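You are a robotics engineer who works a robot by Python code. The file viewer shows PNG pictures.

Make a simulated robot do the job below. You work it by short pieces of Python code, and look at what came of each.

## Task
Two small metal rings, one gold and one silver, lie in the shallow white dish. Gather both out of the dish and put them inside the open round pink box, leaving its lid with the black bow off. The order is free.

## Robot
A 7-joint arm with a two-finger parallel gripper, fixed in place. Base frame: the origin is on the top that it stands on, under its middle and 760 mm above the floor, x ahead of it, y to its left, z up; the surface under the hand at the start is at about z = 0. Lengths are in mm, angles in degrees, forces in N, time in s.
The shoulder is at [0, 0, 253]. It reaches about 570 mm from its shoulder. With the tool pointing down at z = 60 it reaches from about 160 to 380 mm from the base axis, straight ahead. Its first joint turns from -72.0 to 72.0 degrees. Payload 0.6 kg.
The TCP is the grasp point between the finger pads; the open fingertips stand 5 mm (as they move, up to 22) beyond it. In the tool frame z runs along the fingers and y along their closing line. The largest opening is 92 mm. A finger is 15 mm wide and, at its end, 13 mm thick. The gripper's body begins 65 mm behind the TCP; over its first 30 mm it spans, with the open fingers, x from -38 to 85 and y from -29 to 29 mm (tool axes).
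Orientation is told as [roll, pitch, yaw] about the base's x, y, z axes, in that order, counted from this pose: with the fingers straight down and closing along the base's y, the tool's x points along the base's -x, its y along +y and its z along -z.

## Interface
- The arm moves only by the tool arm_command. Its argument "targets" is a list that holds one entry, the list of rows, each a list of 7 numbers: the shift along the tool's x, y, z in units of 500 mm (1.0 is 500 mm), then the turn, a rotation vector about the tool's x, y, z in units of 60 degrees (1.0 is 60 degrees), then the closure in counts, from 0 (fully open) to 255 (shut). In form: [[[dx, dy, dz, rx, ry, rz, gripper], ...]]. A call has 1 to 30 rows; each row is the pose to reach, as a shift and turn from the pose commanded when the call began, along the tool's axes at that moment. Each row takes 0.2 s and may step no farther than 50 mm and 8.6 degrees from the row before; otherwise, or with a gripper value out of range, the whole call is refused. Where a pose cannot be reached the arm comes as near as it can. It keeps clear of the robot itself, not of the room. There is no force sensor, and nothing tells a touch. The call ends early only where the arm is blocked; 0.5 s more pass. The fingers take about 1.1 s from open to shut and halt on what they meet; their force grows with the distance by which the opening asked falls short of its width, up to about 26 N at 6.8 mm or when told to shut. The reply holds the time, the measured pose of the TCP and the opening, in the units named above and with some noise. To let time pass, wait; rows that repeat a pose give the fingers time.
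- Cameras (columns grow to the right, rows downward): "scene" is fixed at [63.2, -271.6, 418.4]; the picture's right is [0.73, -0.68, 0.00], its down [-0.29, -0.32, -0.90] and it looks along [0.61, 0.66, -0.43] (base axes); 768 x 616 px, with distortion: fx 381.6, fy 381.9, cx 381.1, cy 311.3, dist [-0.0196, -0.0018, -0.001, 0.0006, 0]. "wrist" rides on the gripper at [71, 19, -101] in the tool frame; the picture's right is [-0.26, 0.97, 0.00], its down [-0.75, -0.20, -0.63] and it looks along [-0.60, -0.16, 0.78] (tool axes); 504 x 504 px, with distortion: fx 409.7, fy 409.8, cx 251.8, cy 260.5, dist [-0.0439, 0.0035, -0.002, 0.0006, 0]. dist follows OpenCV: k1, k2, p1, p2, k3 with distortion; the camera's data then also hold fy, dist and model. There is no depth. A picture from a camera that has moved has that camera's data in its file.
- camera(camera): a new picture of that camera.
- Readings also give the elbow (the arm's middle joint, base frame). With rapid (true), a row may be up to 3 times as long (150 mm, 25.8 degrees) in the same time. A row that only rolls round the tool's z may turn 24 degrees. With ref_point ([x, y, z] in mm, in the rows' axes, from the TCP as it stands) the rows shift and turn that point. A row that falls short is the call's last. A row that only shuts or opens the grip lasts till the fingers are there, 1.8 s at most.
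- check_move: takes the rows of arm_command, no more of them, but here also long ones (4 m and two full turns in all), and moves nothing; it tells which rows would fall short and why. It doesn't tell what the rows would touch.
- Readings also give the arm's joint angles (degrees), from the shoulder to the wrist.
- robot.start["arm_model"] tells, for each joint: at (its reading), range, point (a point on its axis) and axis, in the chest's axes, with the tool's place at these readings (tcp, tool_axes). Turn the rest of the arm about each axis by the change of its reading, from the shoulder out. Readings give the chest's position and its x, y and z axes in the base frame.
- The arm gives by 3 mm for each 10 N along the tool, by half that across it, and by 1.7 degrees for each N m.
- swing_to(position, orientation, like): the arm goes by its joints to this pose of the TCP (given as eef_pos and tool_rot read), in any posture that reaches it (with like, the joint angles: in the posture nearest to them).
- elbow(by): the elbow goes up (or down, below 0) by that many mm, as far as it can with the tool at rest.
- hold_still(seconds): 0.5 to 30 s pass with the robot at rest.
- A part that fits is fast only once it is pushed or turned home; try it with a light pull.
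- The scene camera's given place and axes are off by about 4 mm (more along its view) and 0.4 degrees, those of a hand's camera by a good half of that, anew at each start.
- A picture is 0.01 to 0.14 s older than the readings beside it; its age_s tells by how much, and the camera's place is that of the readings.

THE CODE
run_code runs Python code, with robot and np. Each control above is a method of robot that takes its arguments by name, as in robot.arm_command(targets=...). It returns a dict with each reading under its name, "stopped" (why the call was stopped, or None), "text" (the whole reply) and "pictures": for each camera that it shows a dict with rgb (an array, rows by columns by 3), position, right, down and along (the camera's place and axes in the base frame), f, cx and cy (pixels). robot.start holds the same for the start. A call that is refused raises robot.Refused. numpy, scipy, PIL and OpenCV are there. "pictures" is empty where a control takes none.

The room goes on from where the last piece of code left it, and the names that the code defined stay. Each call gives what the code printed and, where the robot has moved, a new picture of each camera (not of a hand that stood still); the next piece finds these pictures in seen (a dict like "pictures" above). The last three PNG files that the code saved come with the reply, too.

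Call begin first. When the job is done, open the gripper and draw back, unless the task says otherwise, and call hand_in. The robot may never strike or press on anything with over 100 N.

Request:
begin()

```text
The code runs in /workdir/runs/start0.
time_s: 0.0
eef_pos: [278.7, 92.1, 233.1]
tool_rot: [-0.1, 0.0, 0.1]
width: 92.0
joint angles: [-18.2, 25.6, 0.0, 70.3, -0.1, 84.1, 18.3]
elbow: [96.0, 32.9, 415.9]
chest position: [0.8, 0.3, 253.3]
chest axes: [[1.0, 0.0, 0.0], [0.0, 1.0, 0.0], [0.0, 0.0, 1.0]]
at 0 s; pictures: scene, wrist
```

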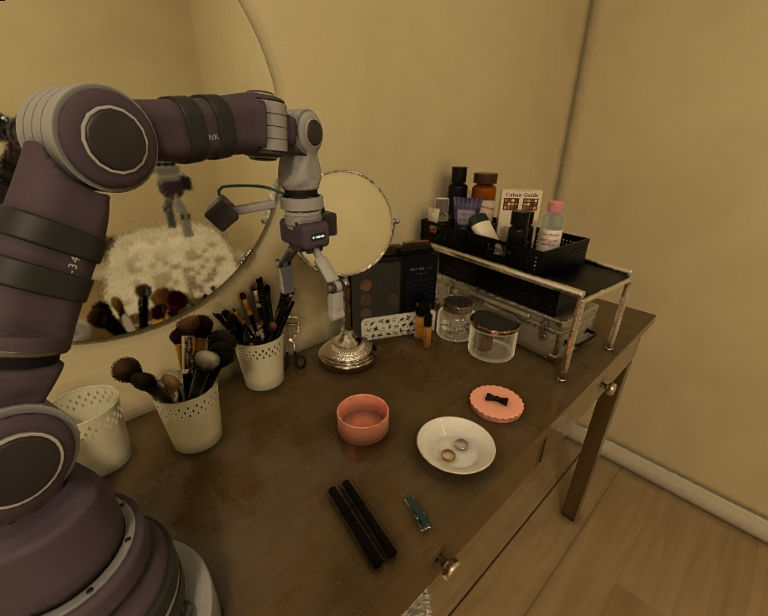

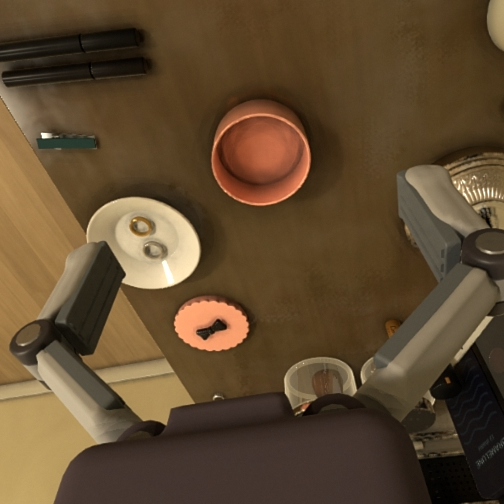

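```python
import cv2, json
from PIL import Image
print(robot.start.keys())
for k,v in robot.start.items():
    if k!='pictures': print(k, v)
for c,p in robot.start['pictures'].items():
    print(c,{k:(v if k!='rgb' else v.shape) for k,v in p.items()})
def crop(p,box,s,name):
    im=Image.fromarray(p['rgb']).crop(box); im=im.resize((im.width*s,im.height*s),Image.BICUBIC); im.save(name)
P0=robot.start['pictures']
crop(P0['scene'],(320,370,540,490),5,'a.png')
crop(P0['wrist'],(70,90,330,360),4,'b.png')
```

```text
dict_keys(['stopped', 'text', 'time_s', 'eef_pos', 'tool_rot', 'width', 'joint angles', 'elbow', 'chest position', 'chest axes', 'pictures', 'arm_model'])
stopped None
text time_s: 0.0
eef_pos: [278.7, 92.1, 233.1]
tool_rot: [-0.1, 0.0, 0.1]
width: 92.0
joint angles: [-18.2, 25.6, 0.0, 70.3, -0.1, 84.1, 18.3]
elbow: [96.0, 32.9, 415.9]
chest position: [0.8, 0.3, 253.3]
chest axes: [[1.0, 0.0, 0.0], [0.0, 1.0, 0.0], [0.0, 0.0, 1.0]]
time_s 0.0
eef_pos [278.7, 92.1, 233.1]
tool_rot [-0.1, 0.0, 0.1]
width 92.0
joint angles [-18.2, 25.6, 0.0, 70.3, -0.1, 84.1, 18.3]
elbow [96.0, 32.9, 415.9]
chest position [0.8, 0.3, 253.3]
chest axes [[1.0, 0.0, 0.0], [0.0, 1.0, 0.0], [0.0, 0.0, 1.0]]
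arm_model {'at': [-18.18, 25.59, -0.03, 70.35, -0.13, 84.06, 18.28], 'range': [[-69.0, 69.0], [-84.0, 118.0], [-147.0, 147.0], [2.0, 147.0], [-84.0, 84.0], [-115.0, 115.0], [-172.0, 172.0]], 'point': [[0.0, 0.0, -103.0], [0.0, 0.0, 0.0], [23.4, 7.7, 51.4], [97.3, 32.0, 161.6], [234.6, 77.0, 169.3], [279.1, 91.7, 164.4], [279.1, 91.7, 106.4]], 'axis': [[0.0, 0.0, -1.0], [-0.312, 0.9501, 0.0], [0.4104, 0.1348, 0.9019], [-0.3116, 0.9502, -0.0002], [-0.0983, -0.0325, -0.9946], [-0.3137, 0.9495, 0.0], [0.0001, 0.0, -1.0]], 'slides': [False, False, False, False, False, False, False], 'tcp': [279.1, 91.7, -19.6], 'tool_axes': [[-1.0, -0.0001, -0.0001], [-0.0001, 1.0, 0.0], [0.0001, 0.0, -1.0]]}
scene {'position': array([  63.2, -271.6,  418.4]), 'right': array([ 0.734 , -0.6792,  0.    ]), 'down': array([-0.2916, -0.3151, -0.9032]), 'along': array([ 0.6134,  0.6629, -0.4293]), 'f': 381.6, 'cx': 381.1, 'cy': 311.3, 'fy': 381.9, 'dist': array([-0.0196, -0.0018, -0.001 ,  0.0006,  0.    ]), 'model': 'radial', 'age_s': 0.056, 'rgb': (616, 768, 3)}
wrist {'position': array([207.8, 111. , 337.2]), 'right': array([2.615e-01, 9.652e-01, 7.000e-04]), 'down': array([ 0.7539, -0.2048,  0.6242]), 'along': array([ 0.6026, -0.1627, -0.7813]), 'f': 409.7, 'cx': 251.8, 'cy': 260.5, 'fy': 409.8, 'dist': array([-0.0439,  0.0035, -0.002 ,  0.0006,  0.    ]), 'model': 'radial', 'age_s': 0.037, 'rgb': (504, 504, 3)}
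at 0 s; pictures: a.png, b.png
```

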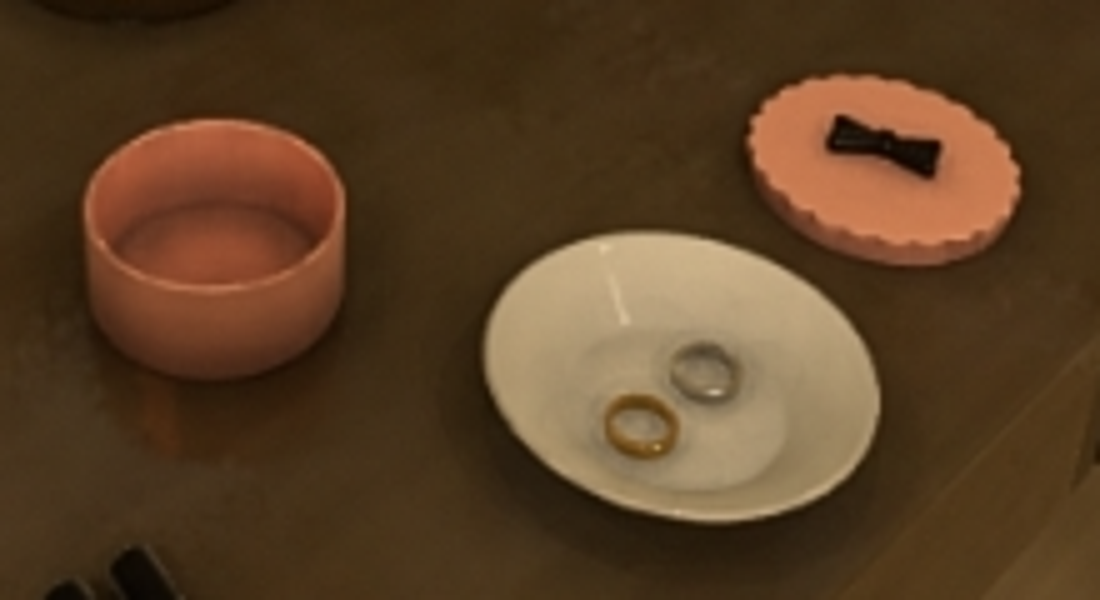

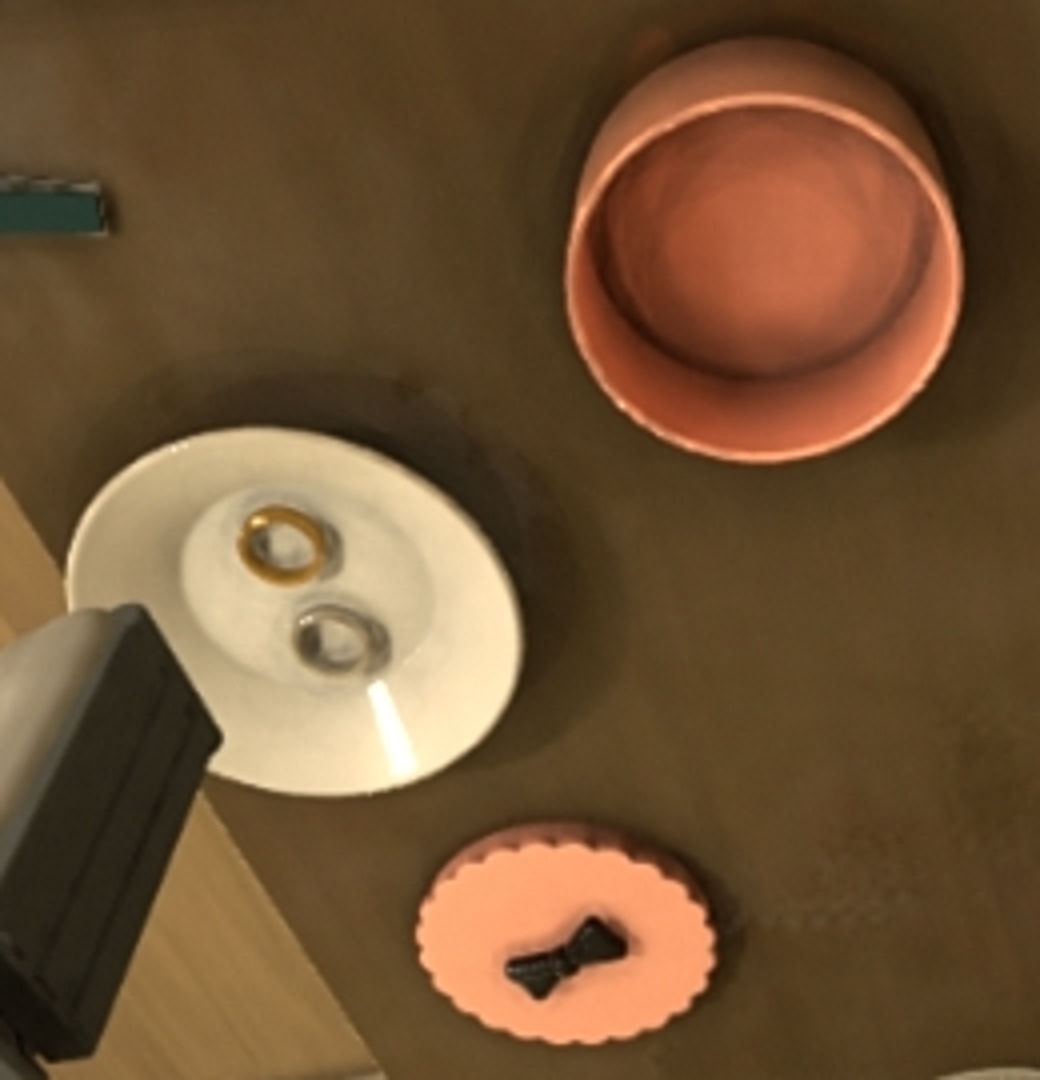

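```python
from scipy.spatial.transform import Rotation as Rot
from scipy.optimize import least_squares
np.set_printoptions(precision=2,suppress=True)
def K(p): return np.array([[p['f'],0,p['cx']],[0,p.get('fy',p['f']),p['cy']],[0,0,1.]])
def ray(p,uv):
    n=cv2.undistortPoints(np.array([[uv]],float),K(p),np.array(p['dist'],float))[0,0]
    d=n[0]*p['right']+n[1]*p['down']+p['along']; return np.array(p['position']),d/np.linalg.norm(d)
def onz(p,uv,z):
    o,d=ray(p,uv); return o+d*(z-o[2])/d[2]
def proj(p,X):
    X=np.atleast_2d(X)-p['position']; C=np.stack([X@p['right'],X@p['down'],X@p['along']],1)
    return cv2.projectPoints(C,np.zeros(3),np.zeros(3),K(p),np.array(p['dist'],float))[0][:,0]
def tri(obs):
    A=np.zeros((3,3));b=np.zeros(3);R=[ray(p,uv) for p,uv in obs]
    for o,d in R:
        M=np.eye(3)-np.outer(d,d);A+=M;b+=M@o
    X=np.linalg.solve(A,b); return X,[np.linalg.norm(np.cross(X-o,d)) for o,d in R]
s=lambda x,y:(320+x/5-.5,370+y/5-.5); w=lambda x,y:(70+x/4-.5,90+y/4-.5)
S,W=P0['scene'],P0['wrist']
for n,a,b in [('gold',(641,426),(283,545)),('silver',(704,371),(334,639)),('bow',(886,143),(567,958)),('boxrim',(215,204),(765,277)),('dishrim',(682,376),(295,611))]:
    print(n,tri([(S,s(*a)),(W,w(*b))]))
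def fitcircle(obs,x0):
    def res(x):
        return np.concatenate([[np.linalg.norm(onz(p,uv,x[2])[:2]-x[:2])-x[3] for uv in pts] for p,pts in obs])
    r=least_squares(res,x0); return r.x,np.abs(r.fun).max()
print('box',fitcircle([(S,[s(*q) for q in [(85,212),(215,120),(345,200),(215,289),(130,272),(310,142)]]),(W,[w(*q) for q in [(568,280),(765,97),(961,275),(765,461),(620,405),(915,395)]])],[300,80,40,35]))
print('dish',fitcircle([(S,[s(*q) for q in [(484,350),(645,231),(880,400),(725,521),(560,475),(800,280)]]),(W,[w(*q) for q in [(68,585),(255,427),(523,640),(330,796),(440,500),(130,470)]])],[300,-30,20,50]))
print('floor',fitcircle([(S,[s(*q) for q in [(790,420),(700,491),(660,330),(570,390)]]),(W,[w(*q) for q in [(182,570),(280,482),(432,600),(330,690)]])],[300,-30,5,25]))
```

```text
gold (array([391.64, -48.66,  14.11]), [np.float64(2.6835591261816885), np.float64(2.6835591261818195)])
silver (array([420.79, -48.24,  14.24]), [np.float64(2.7564398671271055), np.float64(2.756439867127086)])
bow (array([545.57, -29.17,  16.33]), [np.float64(3.0925200384920406), np.float64(3.092520038492037)])
boxrim (array([346.83,  80.75,  37.  ]), [np.float64(3.877737314490917), np.float64(3.8777373144908993)])
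dishrim (array([405.94, -50.08,  22.9 ]), [np.float64(3.615417004725171), np.float64(3.615417004725217)])
box (array([347.41,  80.46,  41.08,  38.17]), np.float64(3.8546227701993985))
dish (array([125.86, -53.07, 366.28, 189.91]), np.float64(6.144859344166264))
floor (array([-266497.61,   59692.3 ,     363.57,  273261.28]), np.float64(3.14034890930634))
at 0 s; pictures: none, as the robot has not moved
```

```python
R0=np.diag([-1.,1,-1])
def RPY(r): return Rot.from_euler('xyz',r,degrees=True).as_matrix()@R0
def toRPY(R): return Rot.from_matrix(R@R0).as_euler('xyz',degrees=True)
cmd={'p':np.array([279.0,92.0,233.3]),'R':RPY([0,0,0]),'g':0}
def row(p,R,g):
    d=cmd['R'].T@(np.array(p,float)-cmd['p'])/500
    rv=Rot.from_matrix(cmd['R'].T@R).as_rotvec(degrees=True)/60
    return [float(v) for v in (*d,*rv)]+[float(g)]
def check(p,rpy):
    return robot.check_move(targets=[[row(p,RPY(rpy),cmd['g'])]])['text']
for p,r in [([392,-48,25],[0,0,0]),([385,-48,28],[0,-10,0]),([415,-48,28],[0,-12,0]),([415,-48,28],[0,-15,0]),([413,-48,28],[0,-20,0]),([415,-48,90],[0,-15,0]),([347,80,40],[0,0,0])]:
    print(p,r,check(p,r),'\n')
```

```text
[392, -48, 25] [0, 0, 0] would fall short: row 1 (row 1: the arm is stretched; short by 22.0 mm and 0.0 degrees; no clear posture reaches the last pose from here; it does with the tool turned by [0.0, -15.0, 0.0] degrees about the base axes) 

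[385, -48, 28] [0, -10, 0] every row is in reach 

[415, -48, 28] [0, -12, 0] every row is in reach 

[415, -48, 28] [0, -15, 0] every row is in reach 

[413, -48, 28] [0, -20, 0] every row is in reach 

[415, -48, 90] [0, -15, 0] every row is in reach 

[347, 80, 40] [0, 0, 0] every row is in reach
at 0 s; pictures: scene, wrist
```

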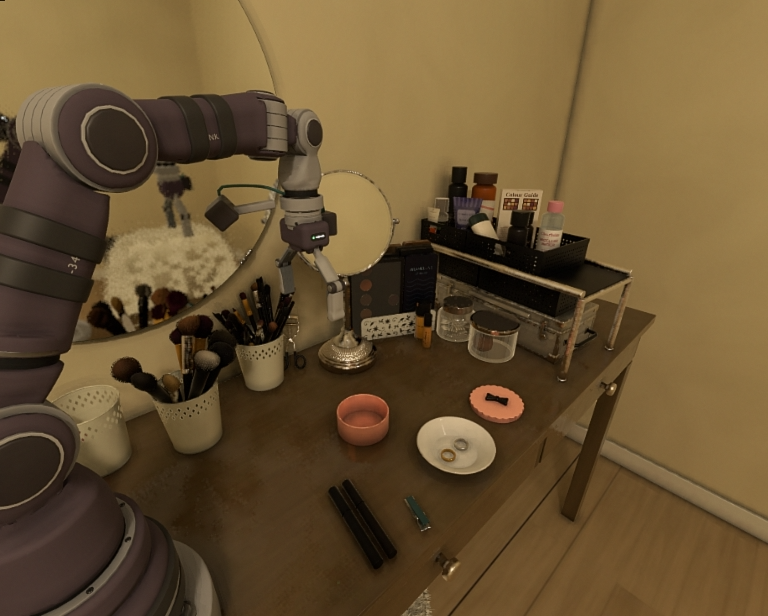

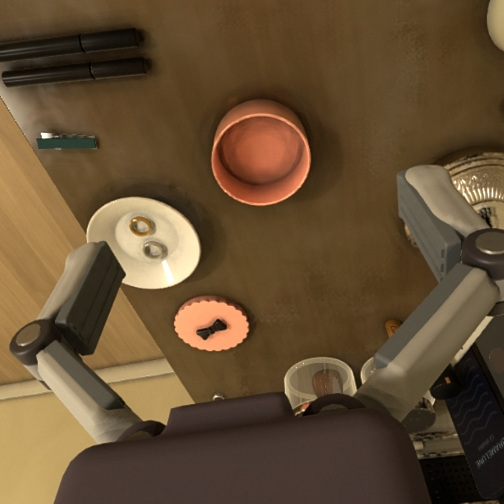

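```python
log=[]
def go(p=None,rpy=None,g=None,step=25,astep=5,hold=1):
    p=cmd['p'].copy() if p is None else np.array(p,float)
    R=cmd['R'] if rpy is None else RPY(rpy)
    g=cmd['g'] if g is None else g
    rv=Rot.from_matrix(cmd['R'].T@R).as_rotvec(degrees=True)
    n=int(max(1,np.ceil(np.linalg.norm(p-cmd['p'])/step),np.ceil(np.linalg.norm(rv)/astep)))
    assert n+hold<=30,n
    rows=[row(cmd['p']+(p-cmd['p'])*i/n,cmd['R']@Rot.from_rotvec(rv*i/n,degrees=True).as_matrix(),g) for i in range(1,n+1)]
    rows+= [rows[-1]]*hold
    if np.linalg.norm(p-cmd['p'])>3:
        c=robot.check_move(targets=[rows])['text']
        assert 'every row is in reach' in c,c
    r=robot.arm_command(targets=[rows])
    cmd.update(p=p,R=R,g=g)
    print('cmd',p,toRPY(R),g,'| got',r['eef_pos'],r['tool_rot'],'w',r['width'],'stop',r['stopped'],'t',r['time_s'])
    return r
def snap(c='wrist'):
    r=robot.camera(camera=c); p=r['pictures'][c]; p['read']={k:r.get(k) for k in ('eef_pos','tool_rot','width')}; return p
r=go([330,-40,150],[0,0,0])
print(r['text'],list(r['pictures']))
V1=snap(); print({k:v for k,v in V1.items() if k!='rgb'})
```

```text
cmd [330. -40. 150.] [0. 0. 0.] 0 | got [330.3, -41.4, 148.7] [0.0, 0.0, 0.1] w 92.0 stop None t 2.0
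time_s: 2.0
eef_pos: [330.3, -41.4, 148.7]
tool_rot: [0.0, 0.0, 0.1]
width: 92.0
joint angles: [5.6, 43.3, -5.6, 66.5, -11.5, 70.0, 1.1]
elbow: [145.8, -14.2, 375.0]
joints allow a turn about the tool's z of: [250.0, -230.0]
chest position: [0.8, 0.3, 253.3]
chest axes: [[1.0, 0.0, 0.0], [0.0, 1.0, 0.0], [0.0, 0.0, 1.0]] []
{'position': array([257.7, -21.7, 251.4]), 'right': array([0.26, 0.96, 0.  ]), 'down': array([ 0.75, -0.21,  0.62]), 'along': array([ 0.6 , -0.16, -0.78]), 'f': 409.7, 'cx': 251.8, 'cy': 260.5, 'fy': 409.8, 'dist': array([-0.04,  0.  , -0.  ,  0.  ,  0.  ]), 'model': 'radial', 'age_s': 0.043, 'read': {'eef_pos': None, 'tool_rot': None, 'width': None}}
at 2 s; pictures: scene, wrist
```

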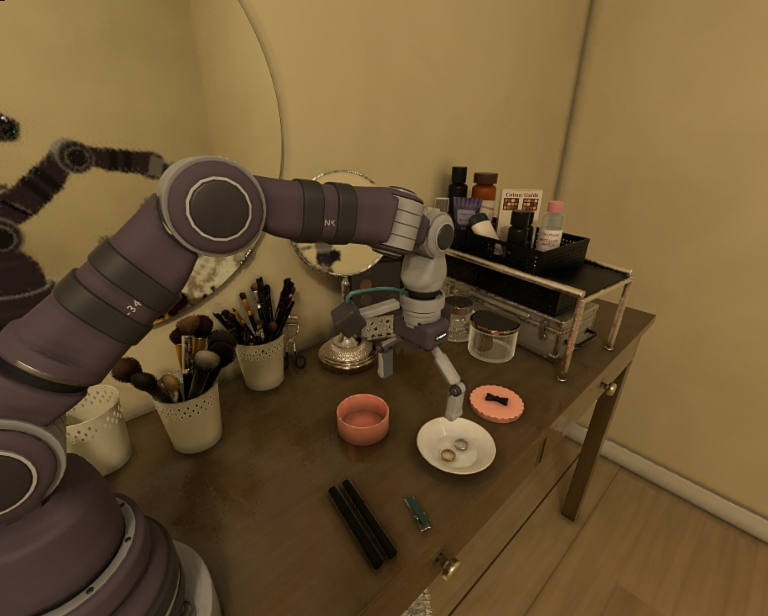

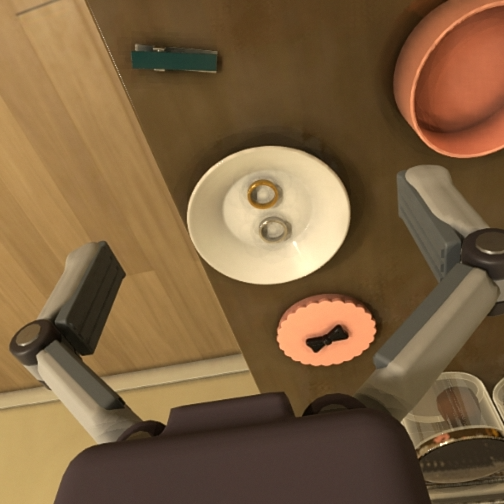

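```python
views=[P0['wrist'],V1]
for p,r in [([340,-50,75],[0,0,0]),([350,-95,90],[0,0,20]),([385,-48,80],[0,-12,0])]:
    go(p,r); views.append(snap())
for i in (2,3,4): crop(views[i],(0,0,504,504),2,f'v{i}.png')
```

```text
cmd [340. -50.  75.] [0. 0. 0.] 0 | got [340.7, -49.0, 75.5] [-0.1, 0.0, 0.1] w 92.0 stop None t 3.3
cmd [350. -95.  90.] [ 0.  0. 20.] 0 | got [350.5, -94.8, 92.5] [0.3, 0.0, 19.8] w 92.0 stop None t 4.6
cmd [385. -48.  80.] [  0. -12.   0.] 0 | got [384.3, -48.3, 79.8] [-0.1, -12.0, 0.2] w 92.0 stop None t 6.1
at 6 s; pictures: scene, wrist, v2.png, v3.png, v4.png
```

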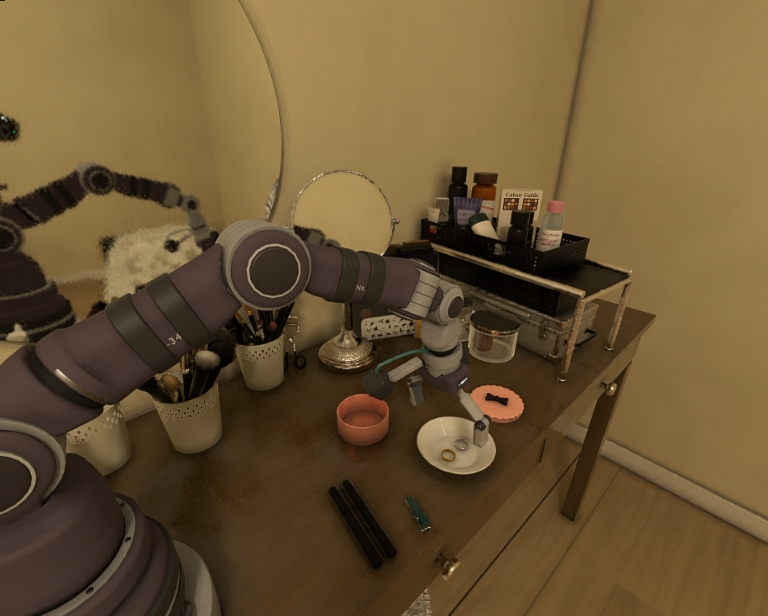

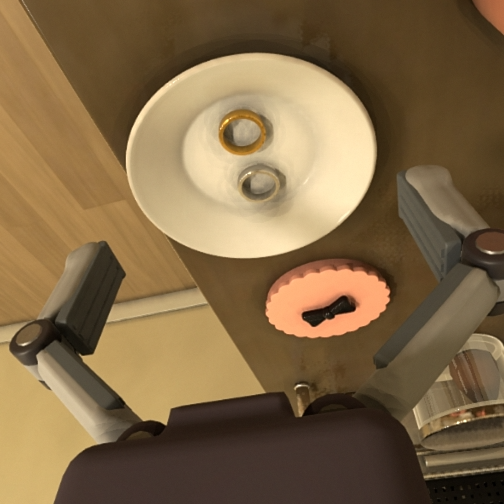

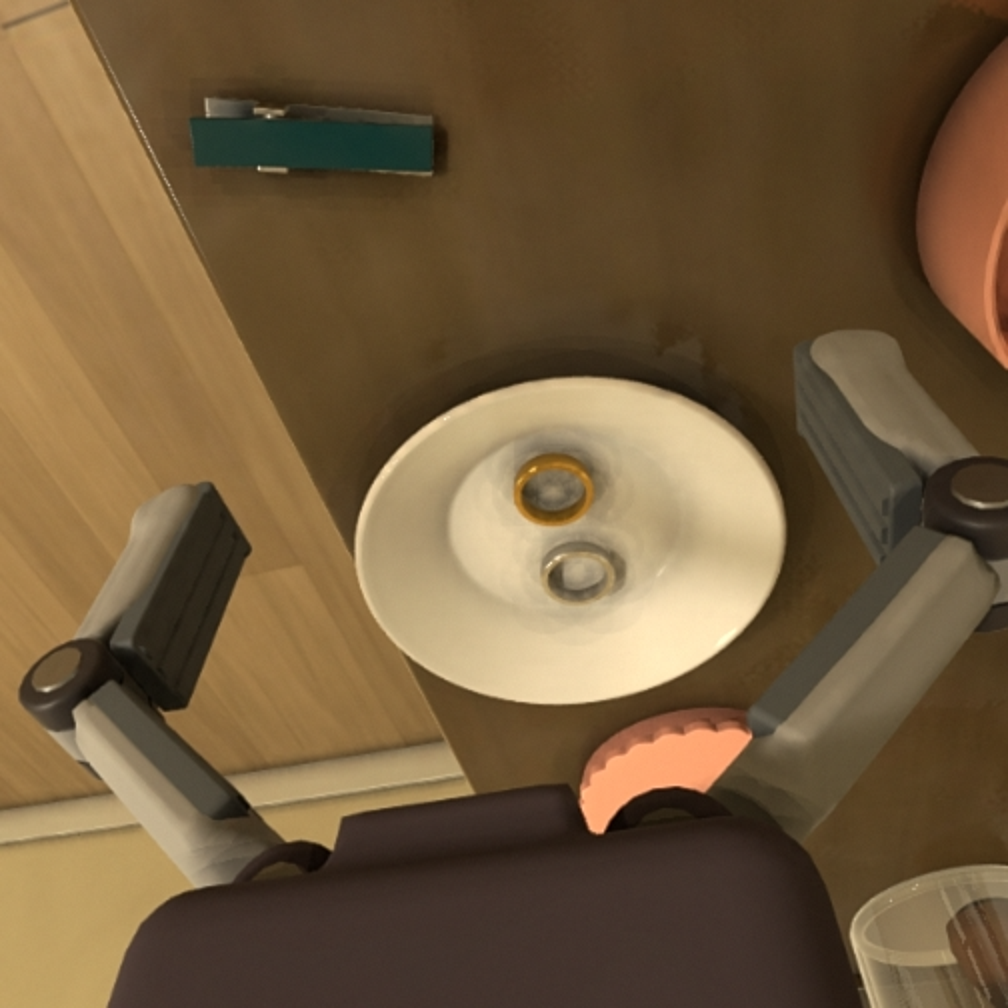

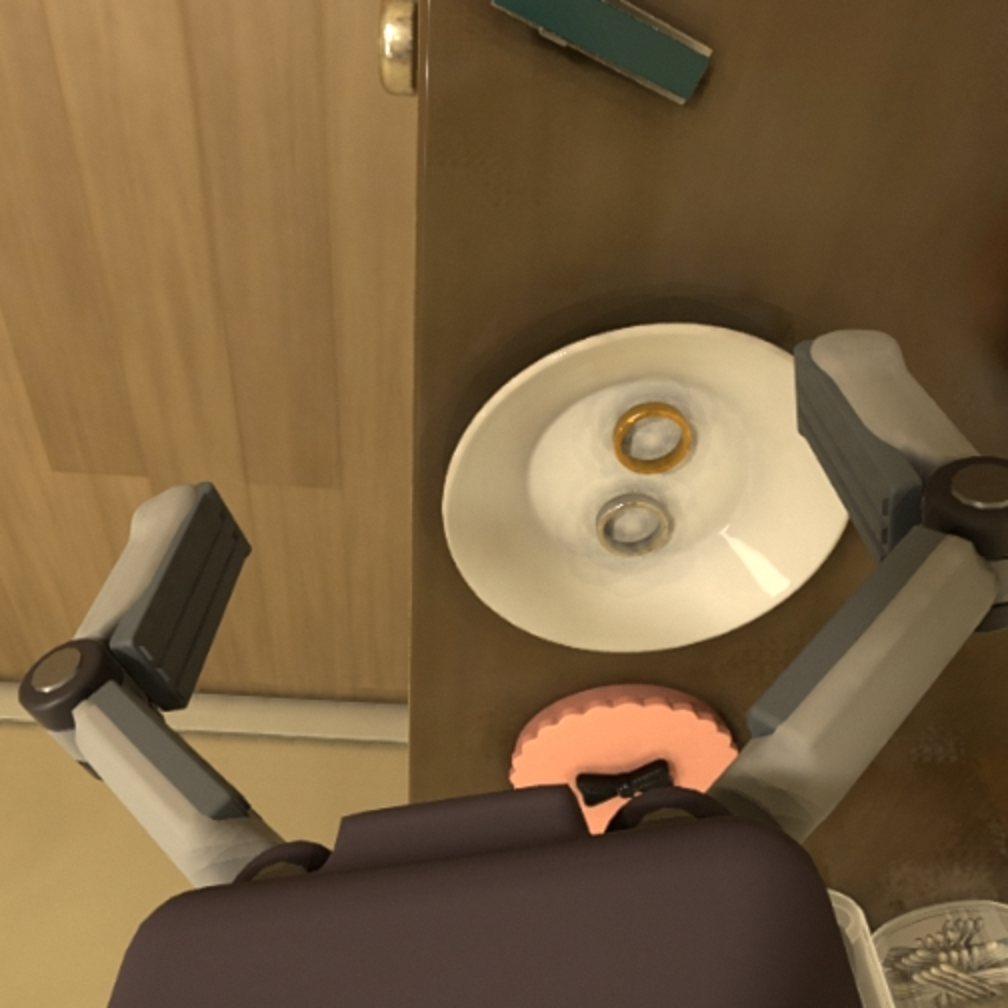

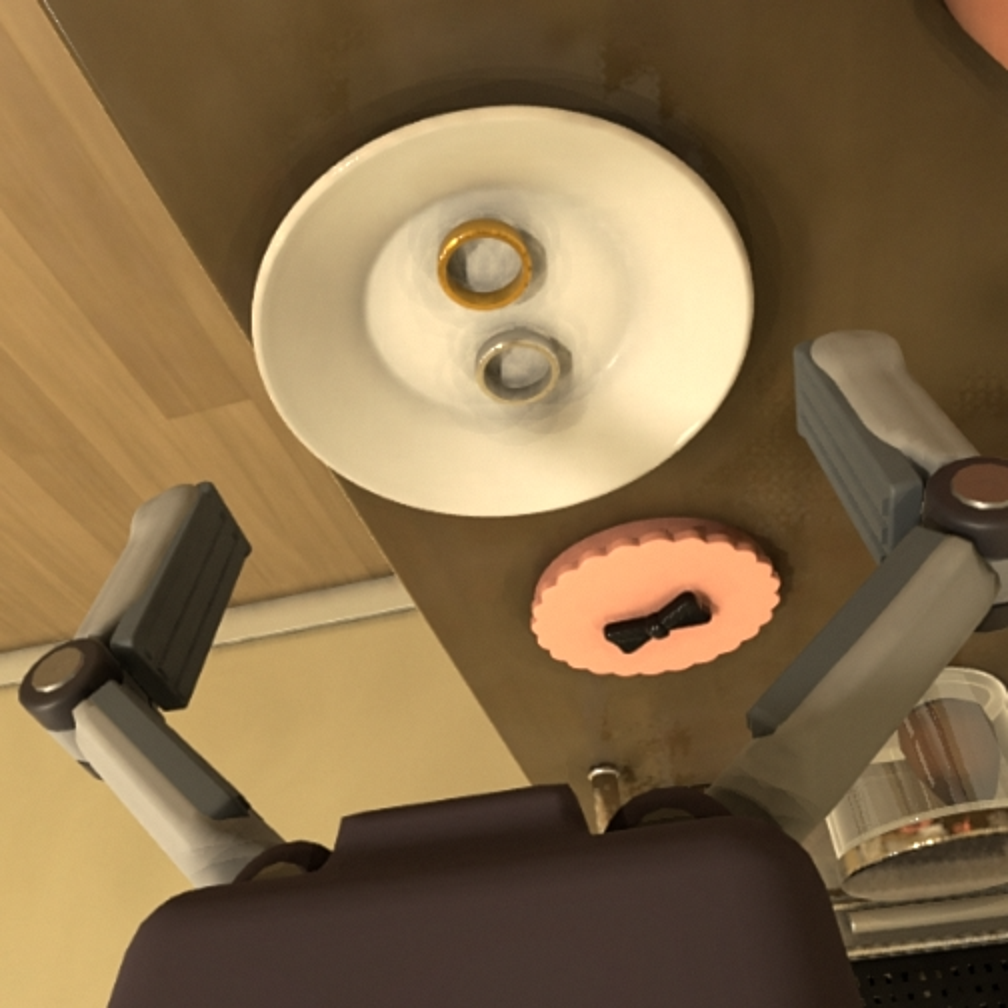

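```python
h=lambda x,y:(x/2-.5,y/2-.5)
gold=[(views[0],w(283,545)),(views[1],(263.5,193.5)),(views[2],h(553.5,489.5)),(views[3],h(653,438)),(views[4],h(485,264.5))]
silv=[(views[0],w(334,639)),(views[1],(273.5,229.5)),(views[2],h(578.5,572.5)),(views[3],h(633,524.5)),(views[4],h(518,367))]
for n,o in (('gold',gold),('silver',silv)):
    X,e=tri(o); print(n,X,np.array(e)); X,e=tri(o[1:]); print(n,X,np.array(e))
    for z in (6,10): print(z,np.array([onz(p,uv,z)[:2] for p,uv in o]).tolist().__repr__()[:0],np.round([onz(p,uv,z)[:2] for p,uv in o],1).tolist())
# dish outline
def outline(p,seed):
    g=cv2.GaussianBlur(p['rgb'],(3,3),0).astype(int)
    m=((g[...,2]>112)).astype(np.uint8)
    n,l=cv2.connectedComponents(m); mm=(l==l[seed[1],seed[0]]).astype(np.uint8)
    c=max(cv2.findContours(mm,cv2.RETR_EXTERNAL,cv2.CHAIN_APPROX_NONE)[0],key=len)[:,0]
    return c
obs=[]
for i,sd in ((1,(320,220)),(2,(360,280)),(4,(340,170))):
    c=outline(views[i],sd); print(i,cv2.fitEllipse(c)); obs.append((views[i],c[::12].astype(float)))
def fitc(obs,x0):
    def res(x):
        return np.concatenate([[np.linalg.norm(onz(p,uv,x[2])[:2]-x[:2])-x[3] for uv in pts] for p,pts in obs])
    r=least_squares(res,x0,loss='soft_l1',f_scale=0.5,bounds=(np.array(x0)-[30,30,20,15],np.array(x0)+[30,30,20,15])); return r.x,np.median(np.abs(r.fun))
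print('rim',fitc(obs,[405,-50,20,52]))
print('floor',fitc([(views[4],[h(*q) for q in [(365,305),(385,238),(440,197),(630,290),(605,368),(400,385)]]),(views[2],[h(*q) for q in [(449,525),(470,470),(480,585),(520,605)]]),(views[3],[h(*q) for q in [(528,480),(560,412),(660,380),(748,460),(725,530),(560,545)]])],[405,-50,6,30]))
for p in views: print(p['position'],p['along'])
G={}
for g in (150,180,200,255):
    r=go(g=g,hold=3); G[g]=(snap(),r['width'])
im=np.hstack([G[g][0]['rgb'][100:400,130:400] for g in G]); Image.fromarray(im).resize((im.shape[1]*3//2,im.shape[0]*3//2),Image.BICUBIC).save('a.png')
```

```text
gold [392.69 -50.36   7.58] [0.44 0.9  0.7  0.38 1.02]
gold [393.5  -50.32   6.45] [0.86 0.83 0.17 0.9 ]
6  [[393.2, -51.4], [393.1, -49.7], [393.3, -51.0], [394.0, -50.2], [394.8, -50.4]]
10  [[390.9, -49.4], [390.9, -49.3], [390.3, -50.6], [391.5, -51.3], [392.3, -49.8]]
silver [422.79 -50.32   7.42] [0.68 0.53 0.55 0.4  1.05]
silver [423.75 -50.32   6.48] [0.58 0.69 0.09 0.88]
6  [[422.9, -51.0], [423.5, -50.0], [423.5, -50.8], [424.2, -50.2], [425.3, -50.3]]
10  [[420.3, -49.0], [420.8, -49.5], [419.9, -50.3], [421.1, -51.3], [422.0, -49.8]]
1 ((267.70416259765625, 215.07528686523438), (136.1190185546875, 161.20046997070312), 86.00827026367188)
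2 ((283.7163391113281, 270.3648376464844), (160.95664978027344, 212.83006286621094), 84.98648834228516)
4 ((249.81924438476562, 155.63613891601562), (202.74073791503906, 248.74490356445312), 84.04961395263672)
rim (array([406.6 , -50.88,  22.89,  53.43]), np.float64(0.5854995995455212))
floor (array([410.08, -51.06,   3.08,  32.16]), np.float64(0.5563531116060574))
[207.8 111.  337.2] [ 0.6  -0.16 -0.78]
[257.7 -21.7 251.4] [ 0.6  -0.16 -0.78]
[267.8 -30.2 178. ] [ 0.6  -0.16 -0.78]
[ 276.7 -101.3  194.1] [ 0.62  0.06 -0.78]
[294.1 -28.6 166.1] [ 0.75 -0.16 -0.64]
cmd [385. -48.  80.] [  0. -12.   0.] 150 | got [384.2, -48.5, 79.7] [-0.1, -12.0, 0.2] w 37.6 stop None t 8.3
cmd [385. -48.  80.] [  0. -12.   0.] 180 | got [384.2, -48.5, 79.7] [-0.1, -12.0, 0.2] w 27.1 stop None t 9.7
cmd [385. -48.  80.] [  0. -12.   0.] 200 | got [384.2, -48.5, 79.7] [-0.1, -12.0, 0.2] w 19.1 stop None t 11.1
cmd [385. -48.  80.] [  0. -12.   0.] 255 | got [384.2, -48.5, 79.7] [-0.1, -12.0, 0.2] w 0.0 stop None t 12.7
at 13 s; pictures: scene, wrist, a.png
```

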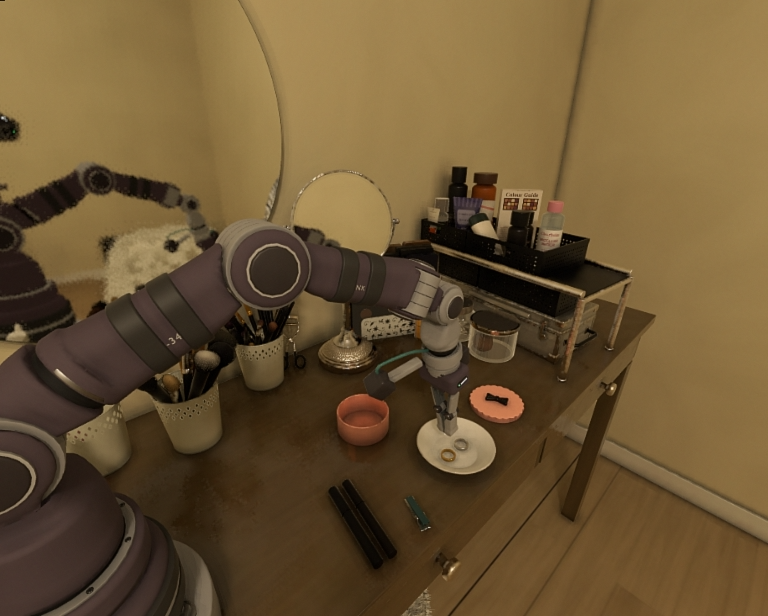

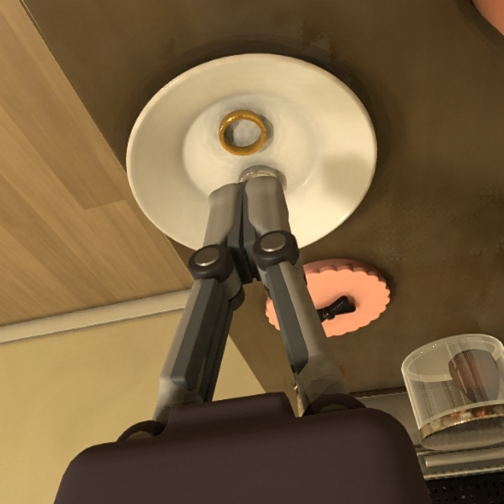

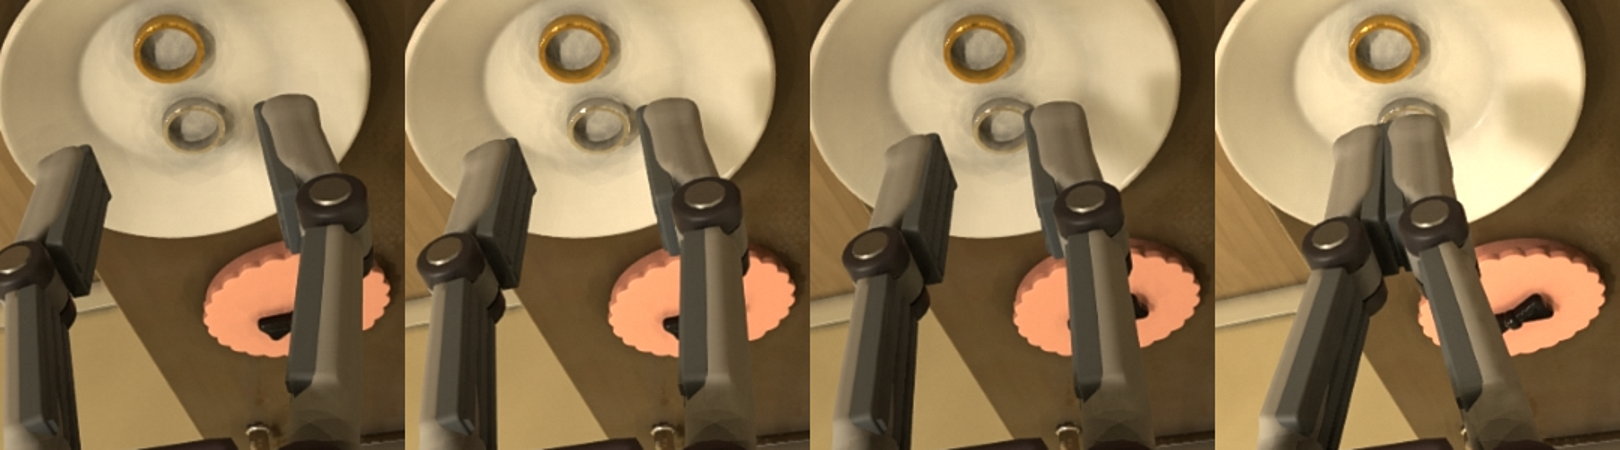

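```python
def tool2w(v,pos,rpy): return np.array(pos)+RPY(rpy)@np.array(v,float)
pos,rpy=[384.2,-48.5,79.7],[-0.1,-12,0.2]
print('cam in tool',RPY(rpy).T@(G[180][0]['position']-pos))
def drawtip(p,wd,zs,pos,rpy,box,sc):
    im=np.array(Image.fromarray(p['rgb']).crop(box).resize(((box[2]-box[0])*sc,(box[3]-box[1])*sc),Image.BICUBIC))
    for z,col in zs:
        for sy in (-1,1):
            q=proj(p,np.array([tool2w(v,pos,rpy) for v in [(7.5,sy*wd/2,z),(-7.5,sy*wd/2,z),(7.5,sy*(wd/2+13),z)]]))
            for u in q: cv2.circle(im,tuple(np.round((u+.5-box[:2])*sc).astype(int)),3,col,-1)
    return im
zs=[(22,(255,0,0)),(18,(0,255,0))]
a=drawtip(G[180][0],G[180][1],zs,pos,rpy,np.array((150,140,350,260)),6)
b=drawtip(G[200][0],G[200][1],zs,pos,rpy,np.array((150,140,350,260)),6)
Image.fromarray(np.vstack([a,b])).save('a.png')
Image.fromarray(drawtip(views[4],92,[(5,(255,0,0))],pos,rpy,np.array((40,140,480,300)),3)).save('b.png')
Image.fromarray(drawtip(seen['scene'],0,zs,pos,rpy,np.array((400,380,510,480)),8)).save('c.png')
```

```text
cam in tool [  70.32   19.83 -103.21]
at 13 s; pictures: a.png, b.png, c.png
```

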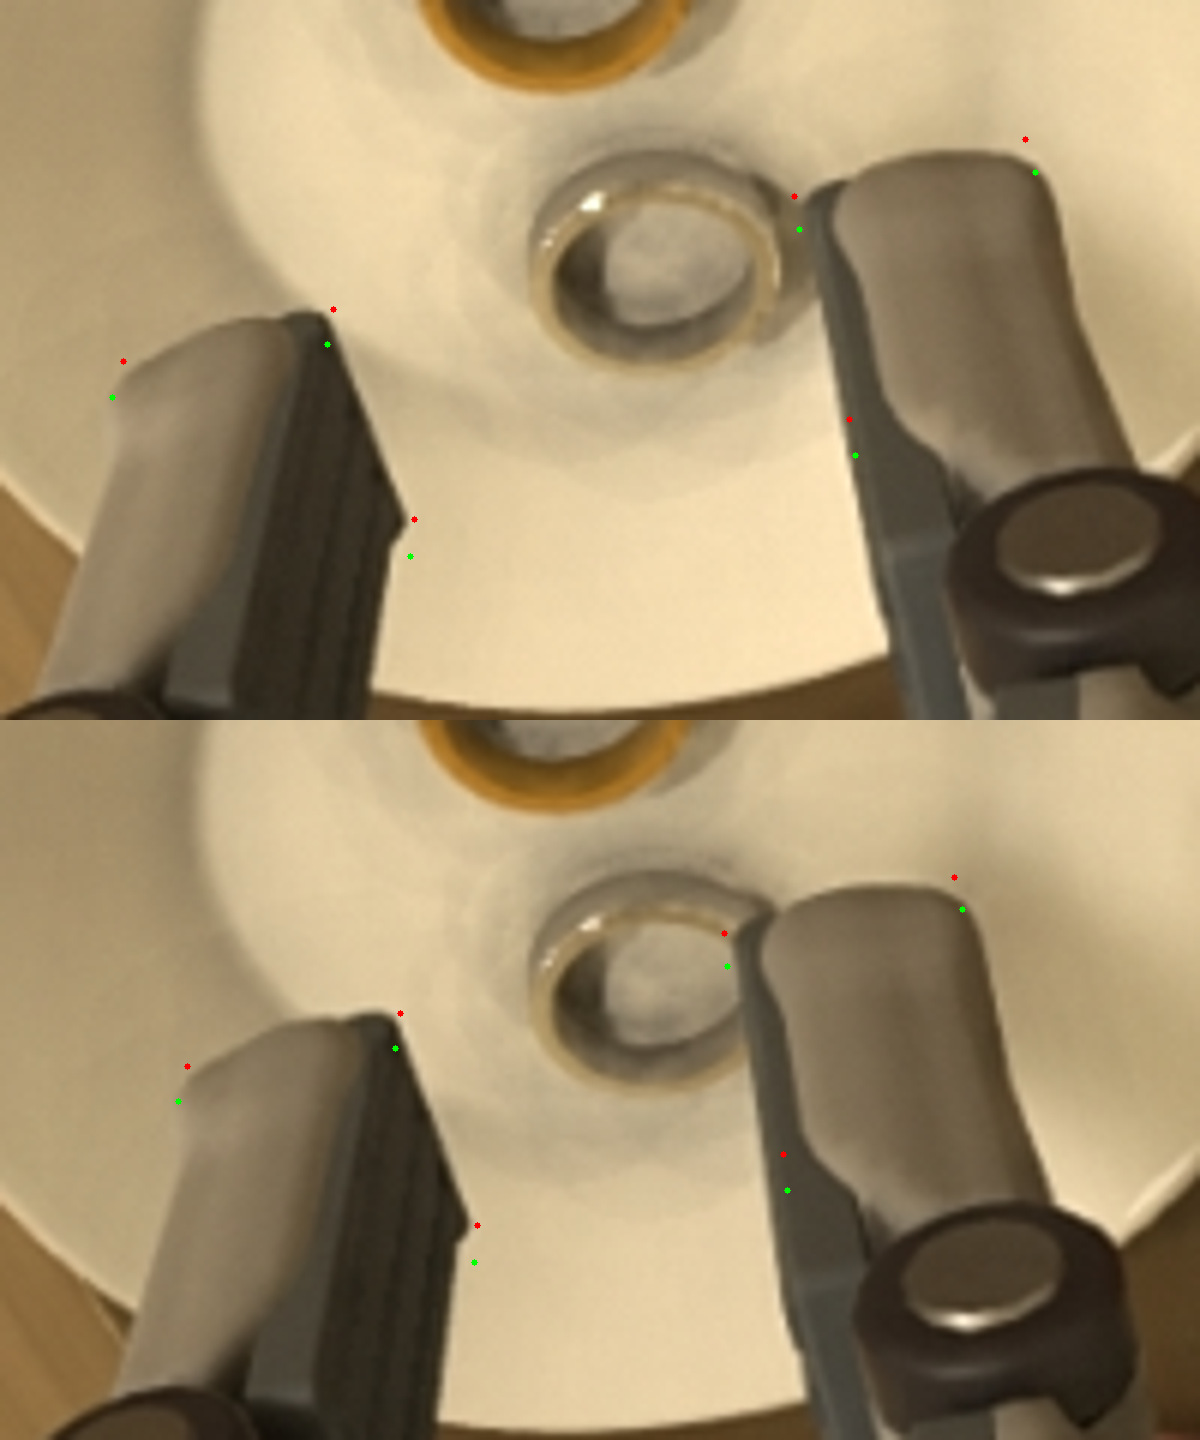

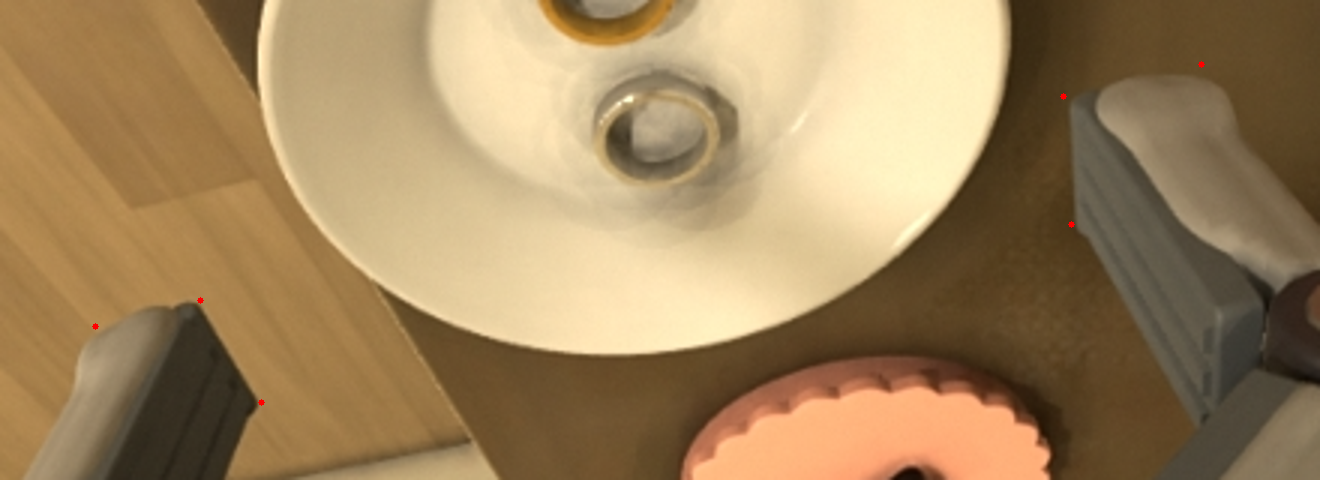

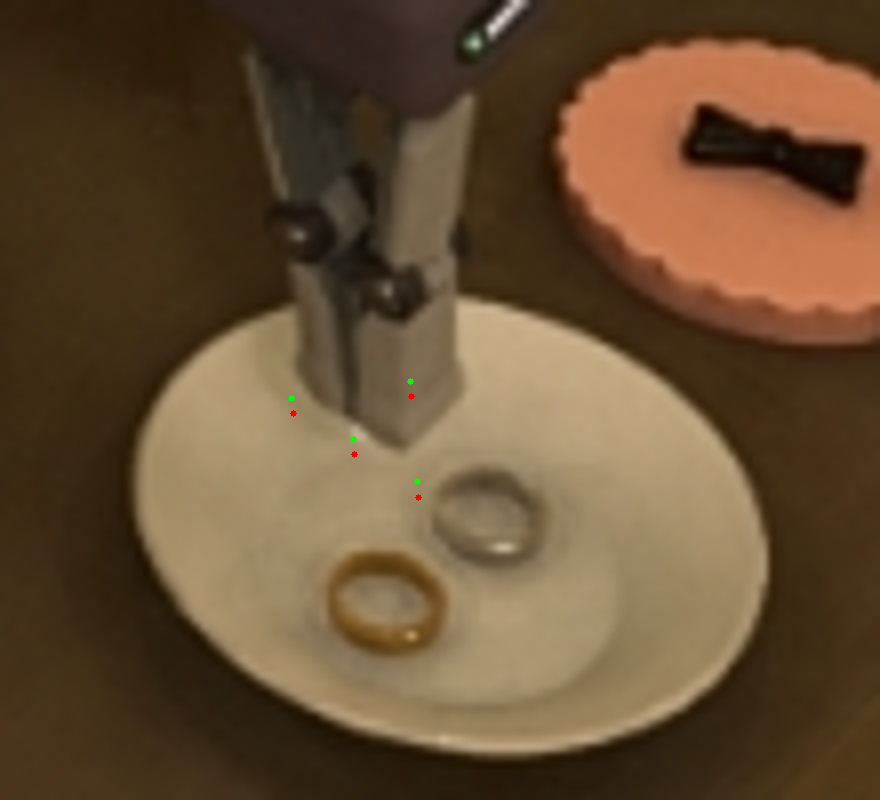

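```python
TIP=21.8
def tcp(T,rpy): return np.array(T,float)-RPY(rpy)[:,2]*TIP
for T,pp in (([395.5,-50.3,6],-6),([395.5,-50.3,6],-7),([395.5,-50.3,6],-8),([395.5,-50.3,50],-8),([425,-50.3,6],-11),([425,-50.3,6],-12),([425,-50.3,6],-13),([425,-50.3,50],-13)):
    print(T,pp,check(tcp(T,[0,pp,0]),[0,pp,0])[:90])
A=[0,-9,0]
go(g=180,hold=2)
go(tcp([395.5,-50.3,40],A),A,step=12)
r=go(tcp([395.5,-50.3,20],A),A,step=8,hold=2)
def show(r,rings,name='a.png',box=(140,90,360,270),sc=5):
    p=snap(); box=np.array(box)
    im=drawtip(p,r['width'],[(TIP,(255,0,0))],r['eef_pos'],r['tool_rot'],box,sc)
    t=np.linspace(0,2*np.pi,24,endpoint=False)
    for c in rings:
        for u in proj(p,np.array(c)+np.stack([10.2*np.cos(t),10.2*np.sin(t),0*t],1)): cv2.circle(im,tuple(np.round((u+.5-box[:2])*sc).astype(int)),2,(0,0,255),-1)
    Image.fromarray(im).save(name); return p
RG=[393.4,-50.3,6.8]; RS=[423.6,-50.3,6.8]
H1=show(r,[RG,RS]); print(r['text'])
```

```text
[395.5, -50.3, 6] -6 every row is in reach
[395.5, -50.3, 6] -7 every row is in reach
[395.5, -50.3, 6] -8 every row is in reach
[395.5, -50.3, 50] -8 every row is in reach
[425, -50.3, 6] -11 would fall short: row 1 (row 1: the arm is stretched; short by 12.0 mm and 0.0 degrees; no
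[425, -50.3, 6] -12 would fall short: row 1 (row 1: the arm is stretched; short by 8.0 mm and 0.0 degrees; no 
[425, -50.3, 6] -13 every row is in reach
[425, -50.3, 50] -13 every row is in reach
cmd [385. -48.  80.] [  0. -12.   0.] 180 | got [384.2, -48.5, 79.7] [-0.1, -12.0, 0.2] w 26.9 stop None t 14.1
cmd [392.09 -50.3   61.53] [ 0. -9.  0.] 180 | got [393.2, -50.7, 61.0] [-0.1, -9.0, 0.2] w 26.9 stop None t 15.0
cmd [392.09 -50.3   41.53] [ 0. -9.  0.] 180 | got [393.7, -51.6, 42.8] [-0.2, -9.1, 0.2] w 26.9 stop None t 16.0
time_s: 16.0
eef_pos: [393.7, -51.6, 42.8]
tool_rot: [-0.2, -9.1, 0.2]
width: 26.9
joint angles: [7.5, 72.5, -4.2, 44.1, -8.9, 54.1, -1.0]
elbow: [186.2, -26.0, 287.3]
joints allow a turn about the tool's z of: [220.0, -200.0]
chest position: [0.8, 0.3, 253.3]
chest axes: [[1.0, 0.0, 0.0], [0.0, 1.0, 0.0], [0.0, 0.0, 1.0]]
at 16 s; pictures: scene, wrist, a.png
```

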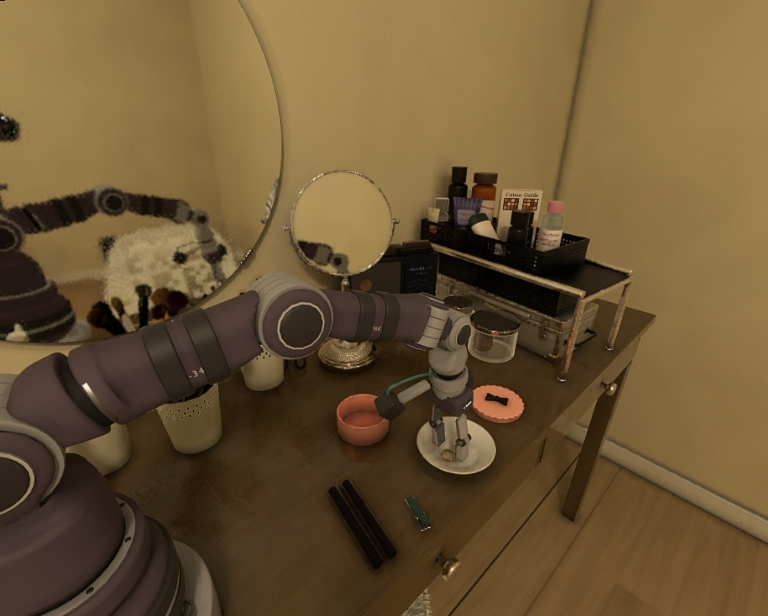

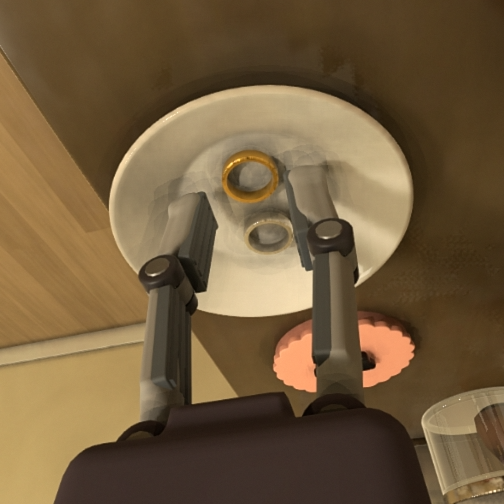

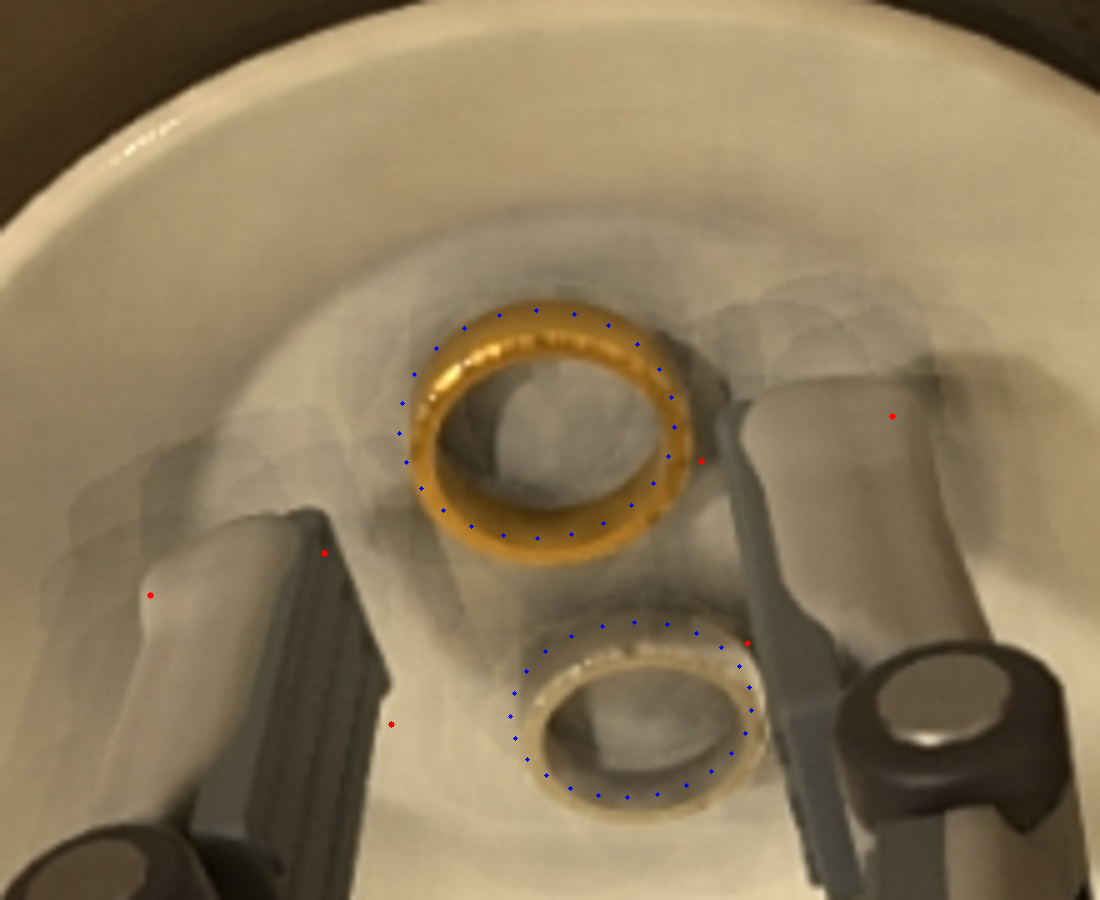

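```python
cm=[([279,92,233.3],[0,0,0]),([330,-40,150],[0,0,0]),([340,-50,75],[0,0,0]),([350,-95,90],[0,0,20]),([385,-48,80],[0,-12,0]),(cmd['p'].copy(),A)]
vs=views+[H1]
for p,(c,rp) in zip(vs,cm):
    R=RPY(rp); print(R.T@(p['position']-c),np.round(R.T@p['along'],4).tolist(),np.round(R.T@p['right'],4).tolist())
off=np.mean([RPY(rp).T@(p['position']-c) for p,(c,rp) in zip(vs,cm)],0); print(off)
def recam(p,c,rp,off=off):
    q=dict(p); q['position']=np.array(c)+RPY(rp)@off; return q
f5=lambda x,y:(140+x/5-.5,90+y/5-.5)
guv=[u for _,u in gold]+[f5(550,432)]; suv=[u for _,u in silv]+[f5(645,716)]
for name,V in (('given',vs),('cmd',[recam(p,*c) for p,c in zip(vs,cm)])):
    for uv in (guv,suv):
        X,e=tri(list(zip(V,uv))); print(name,X,np.array(e))
        X,e=tri(list(zip(V,uv))[1:]); print(name,X,np.array(e))
```

```text
[  71.2   19.  -103.9] [-0.6026, -0.1627, 0.7813] [-0.2615, 0.9652, -0.0007]
[  72.3   18.3 -101.4] [-0.6029, -0.1621, 0.7812] [-0.2621, 0.965, -0.0019]
[  72.2   19.8 -103. ] [-0.6023, -0.1634, 0.7814] [-0.262, 0.9651, -0.0001]
[  71.03   19.15 -104.1 ] [-0.6028, -0.1608, 0.7816] [-0.2637, 0.9646, -0.0051]
[  71.01   19.4  -103.12] [-0.6033, -0.1605, 0.7812] [-0.2586, 0.966, -0.0013]
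[  71.82   20.   -103.27] [-0.606, -0.1621, 0.7788] [-0.2578, 0.9661, 0.0003]
[  71.59   19.28 -103.13]
given [392.76 -50.17   7.63] [0.62 0.8  0.9  0.49 0.9  0.99]
given [393.85 -50.17   6.1 ] [0.85 1.04 0.07 0.8  0.79]
given [422.76 -50.09   7.64] [0.81 0.4  0.79 0.59 0.91 1.15]
given [424.07 -50.11   6.29] [0.61 0.93 0.16 0.76 0.98]
cmd [393.18 -50.3    6.93] [1.19 1.74 1.16 0.88 0.37 0.68]
cmd [394.21 -50.32   5.77] [1.48 1.29 1.07 0.21 0.47]
cmd [423.25 -50.21   6.99] [1.57 1.73 1.   0.98 0.44 0.81]
cmd [424.8  -50.28   5.6 ] [1.31 1.12 1.24 0.25 0.6 ]
at 16 s; pictures: none, as the robot has not moved
```

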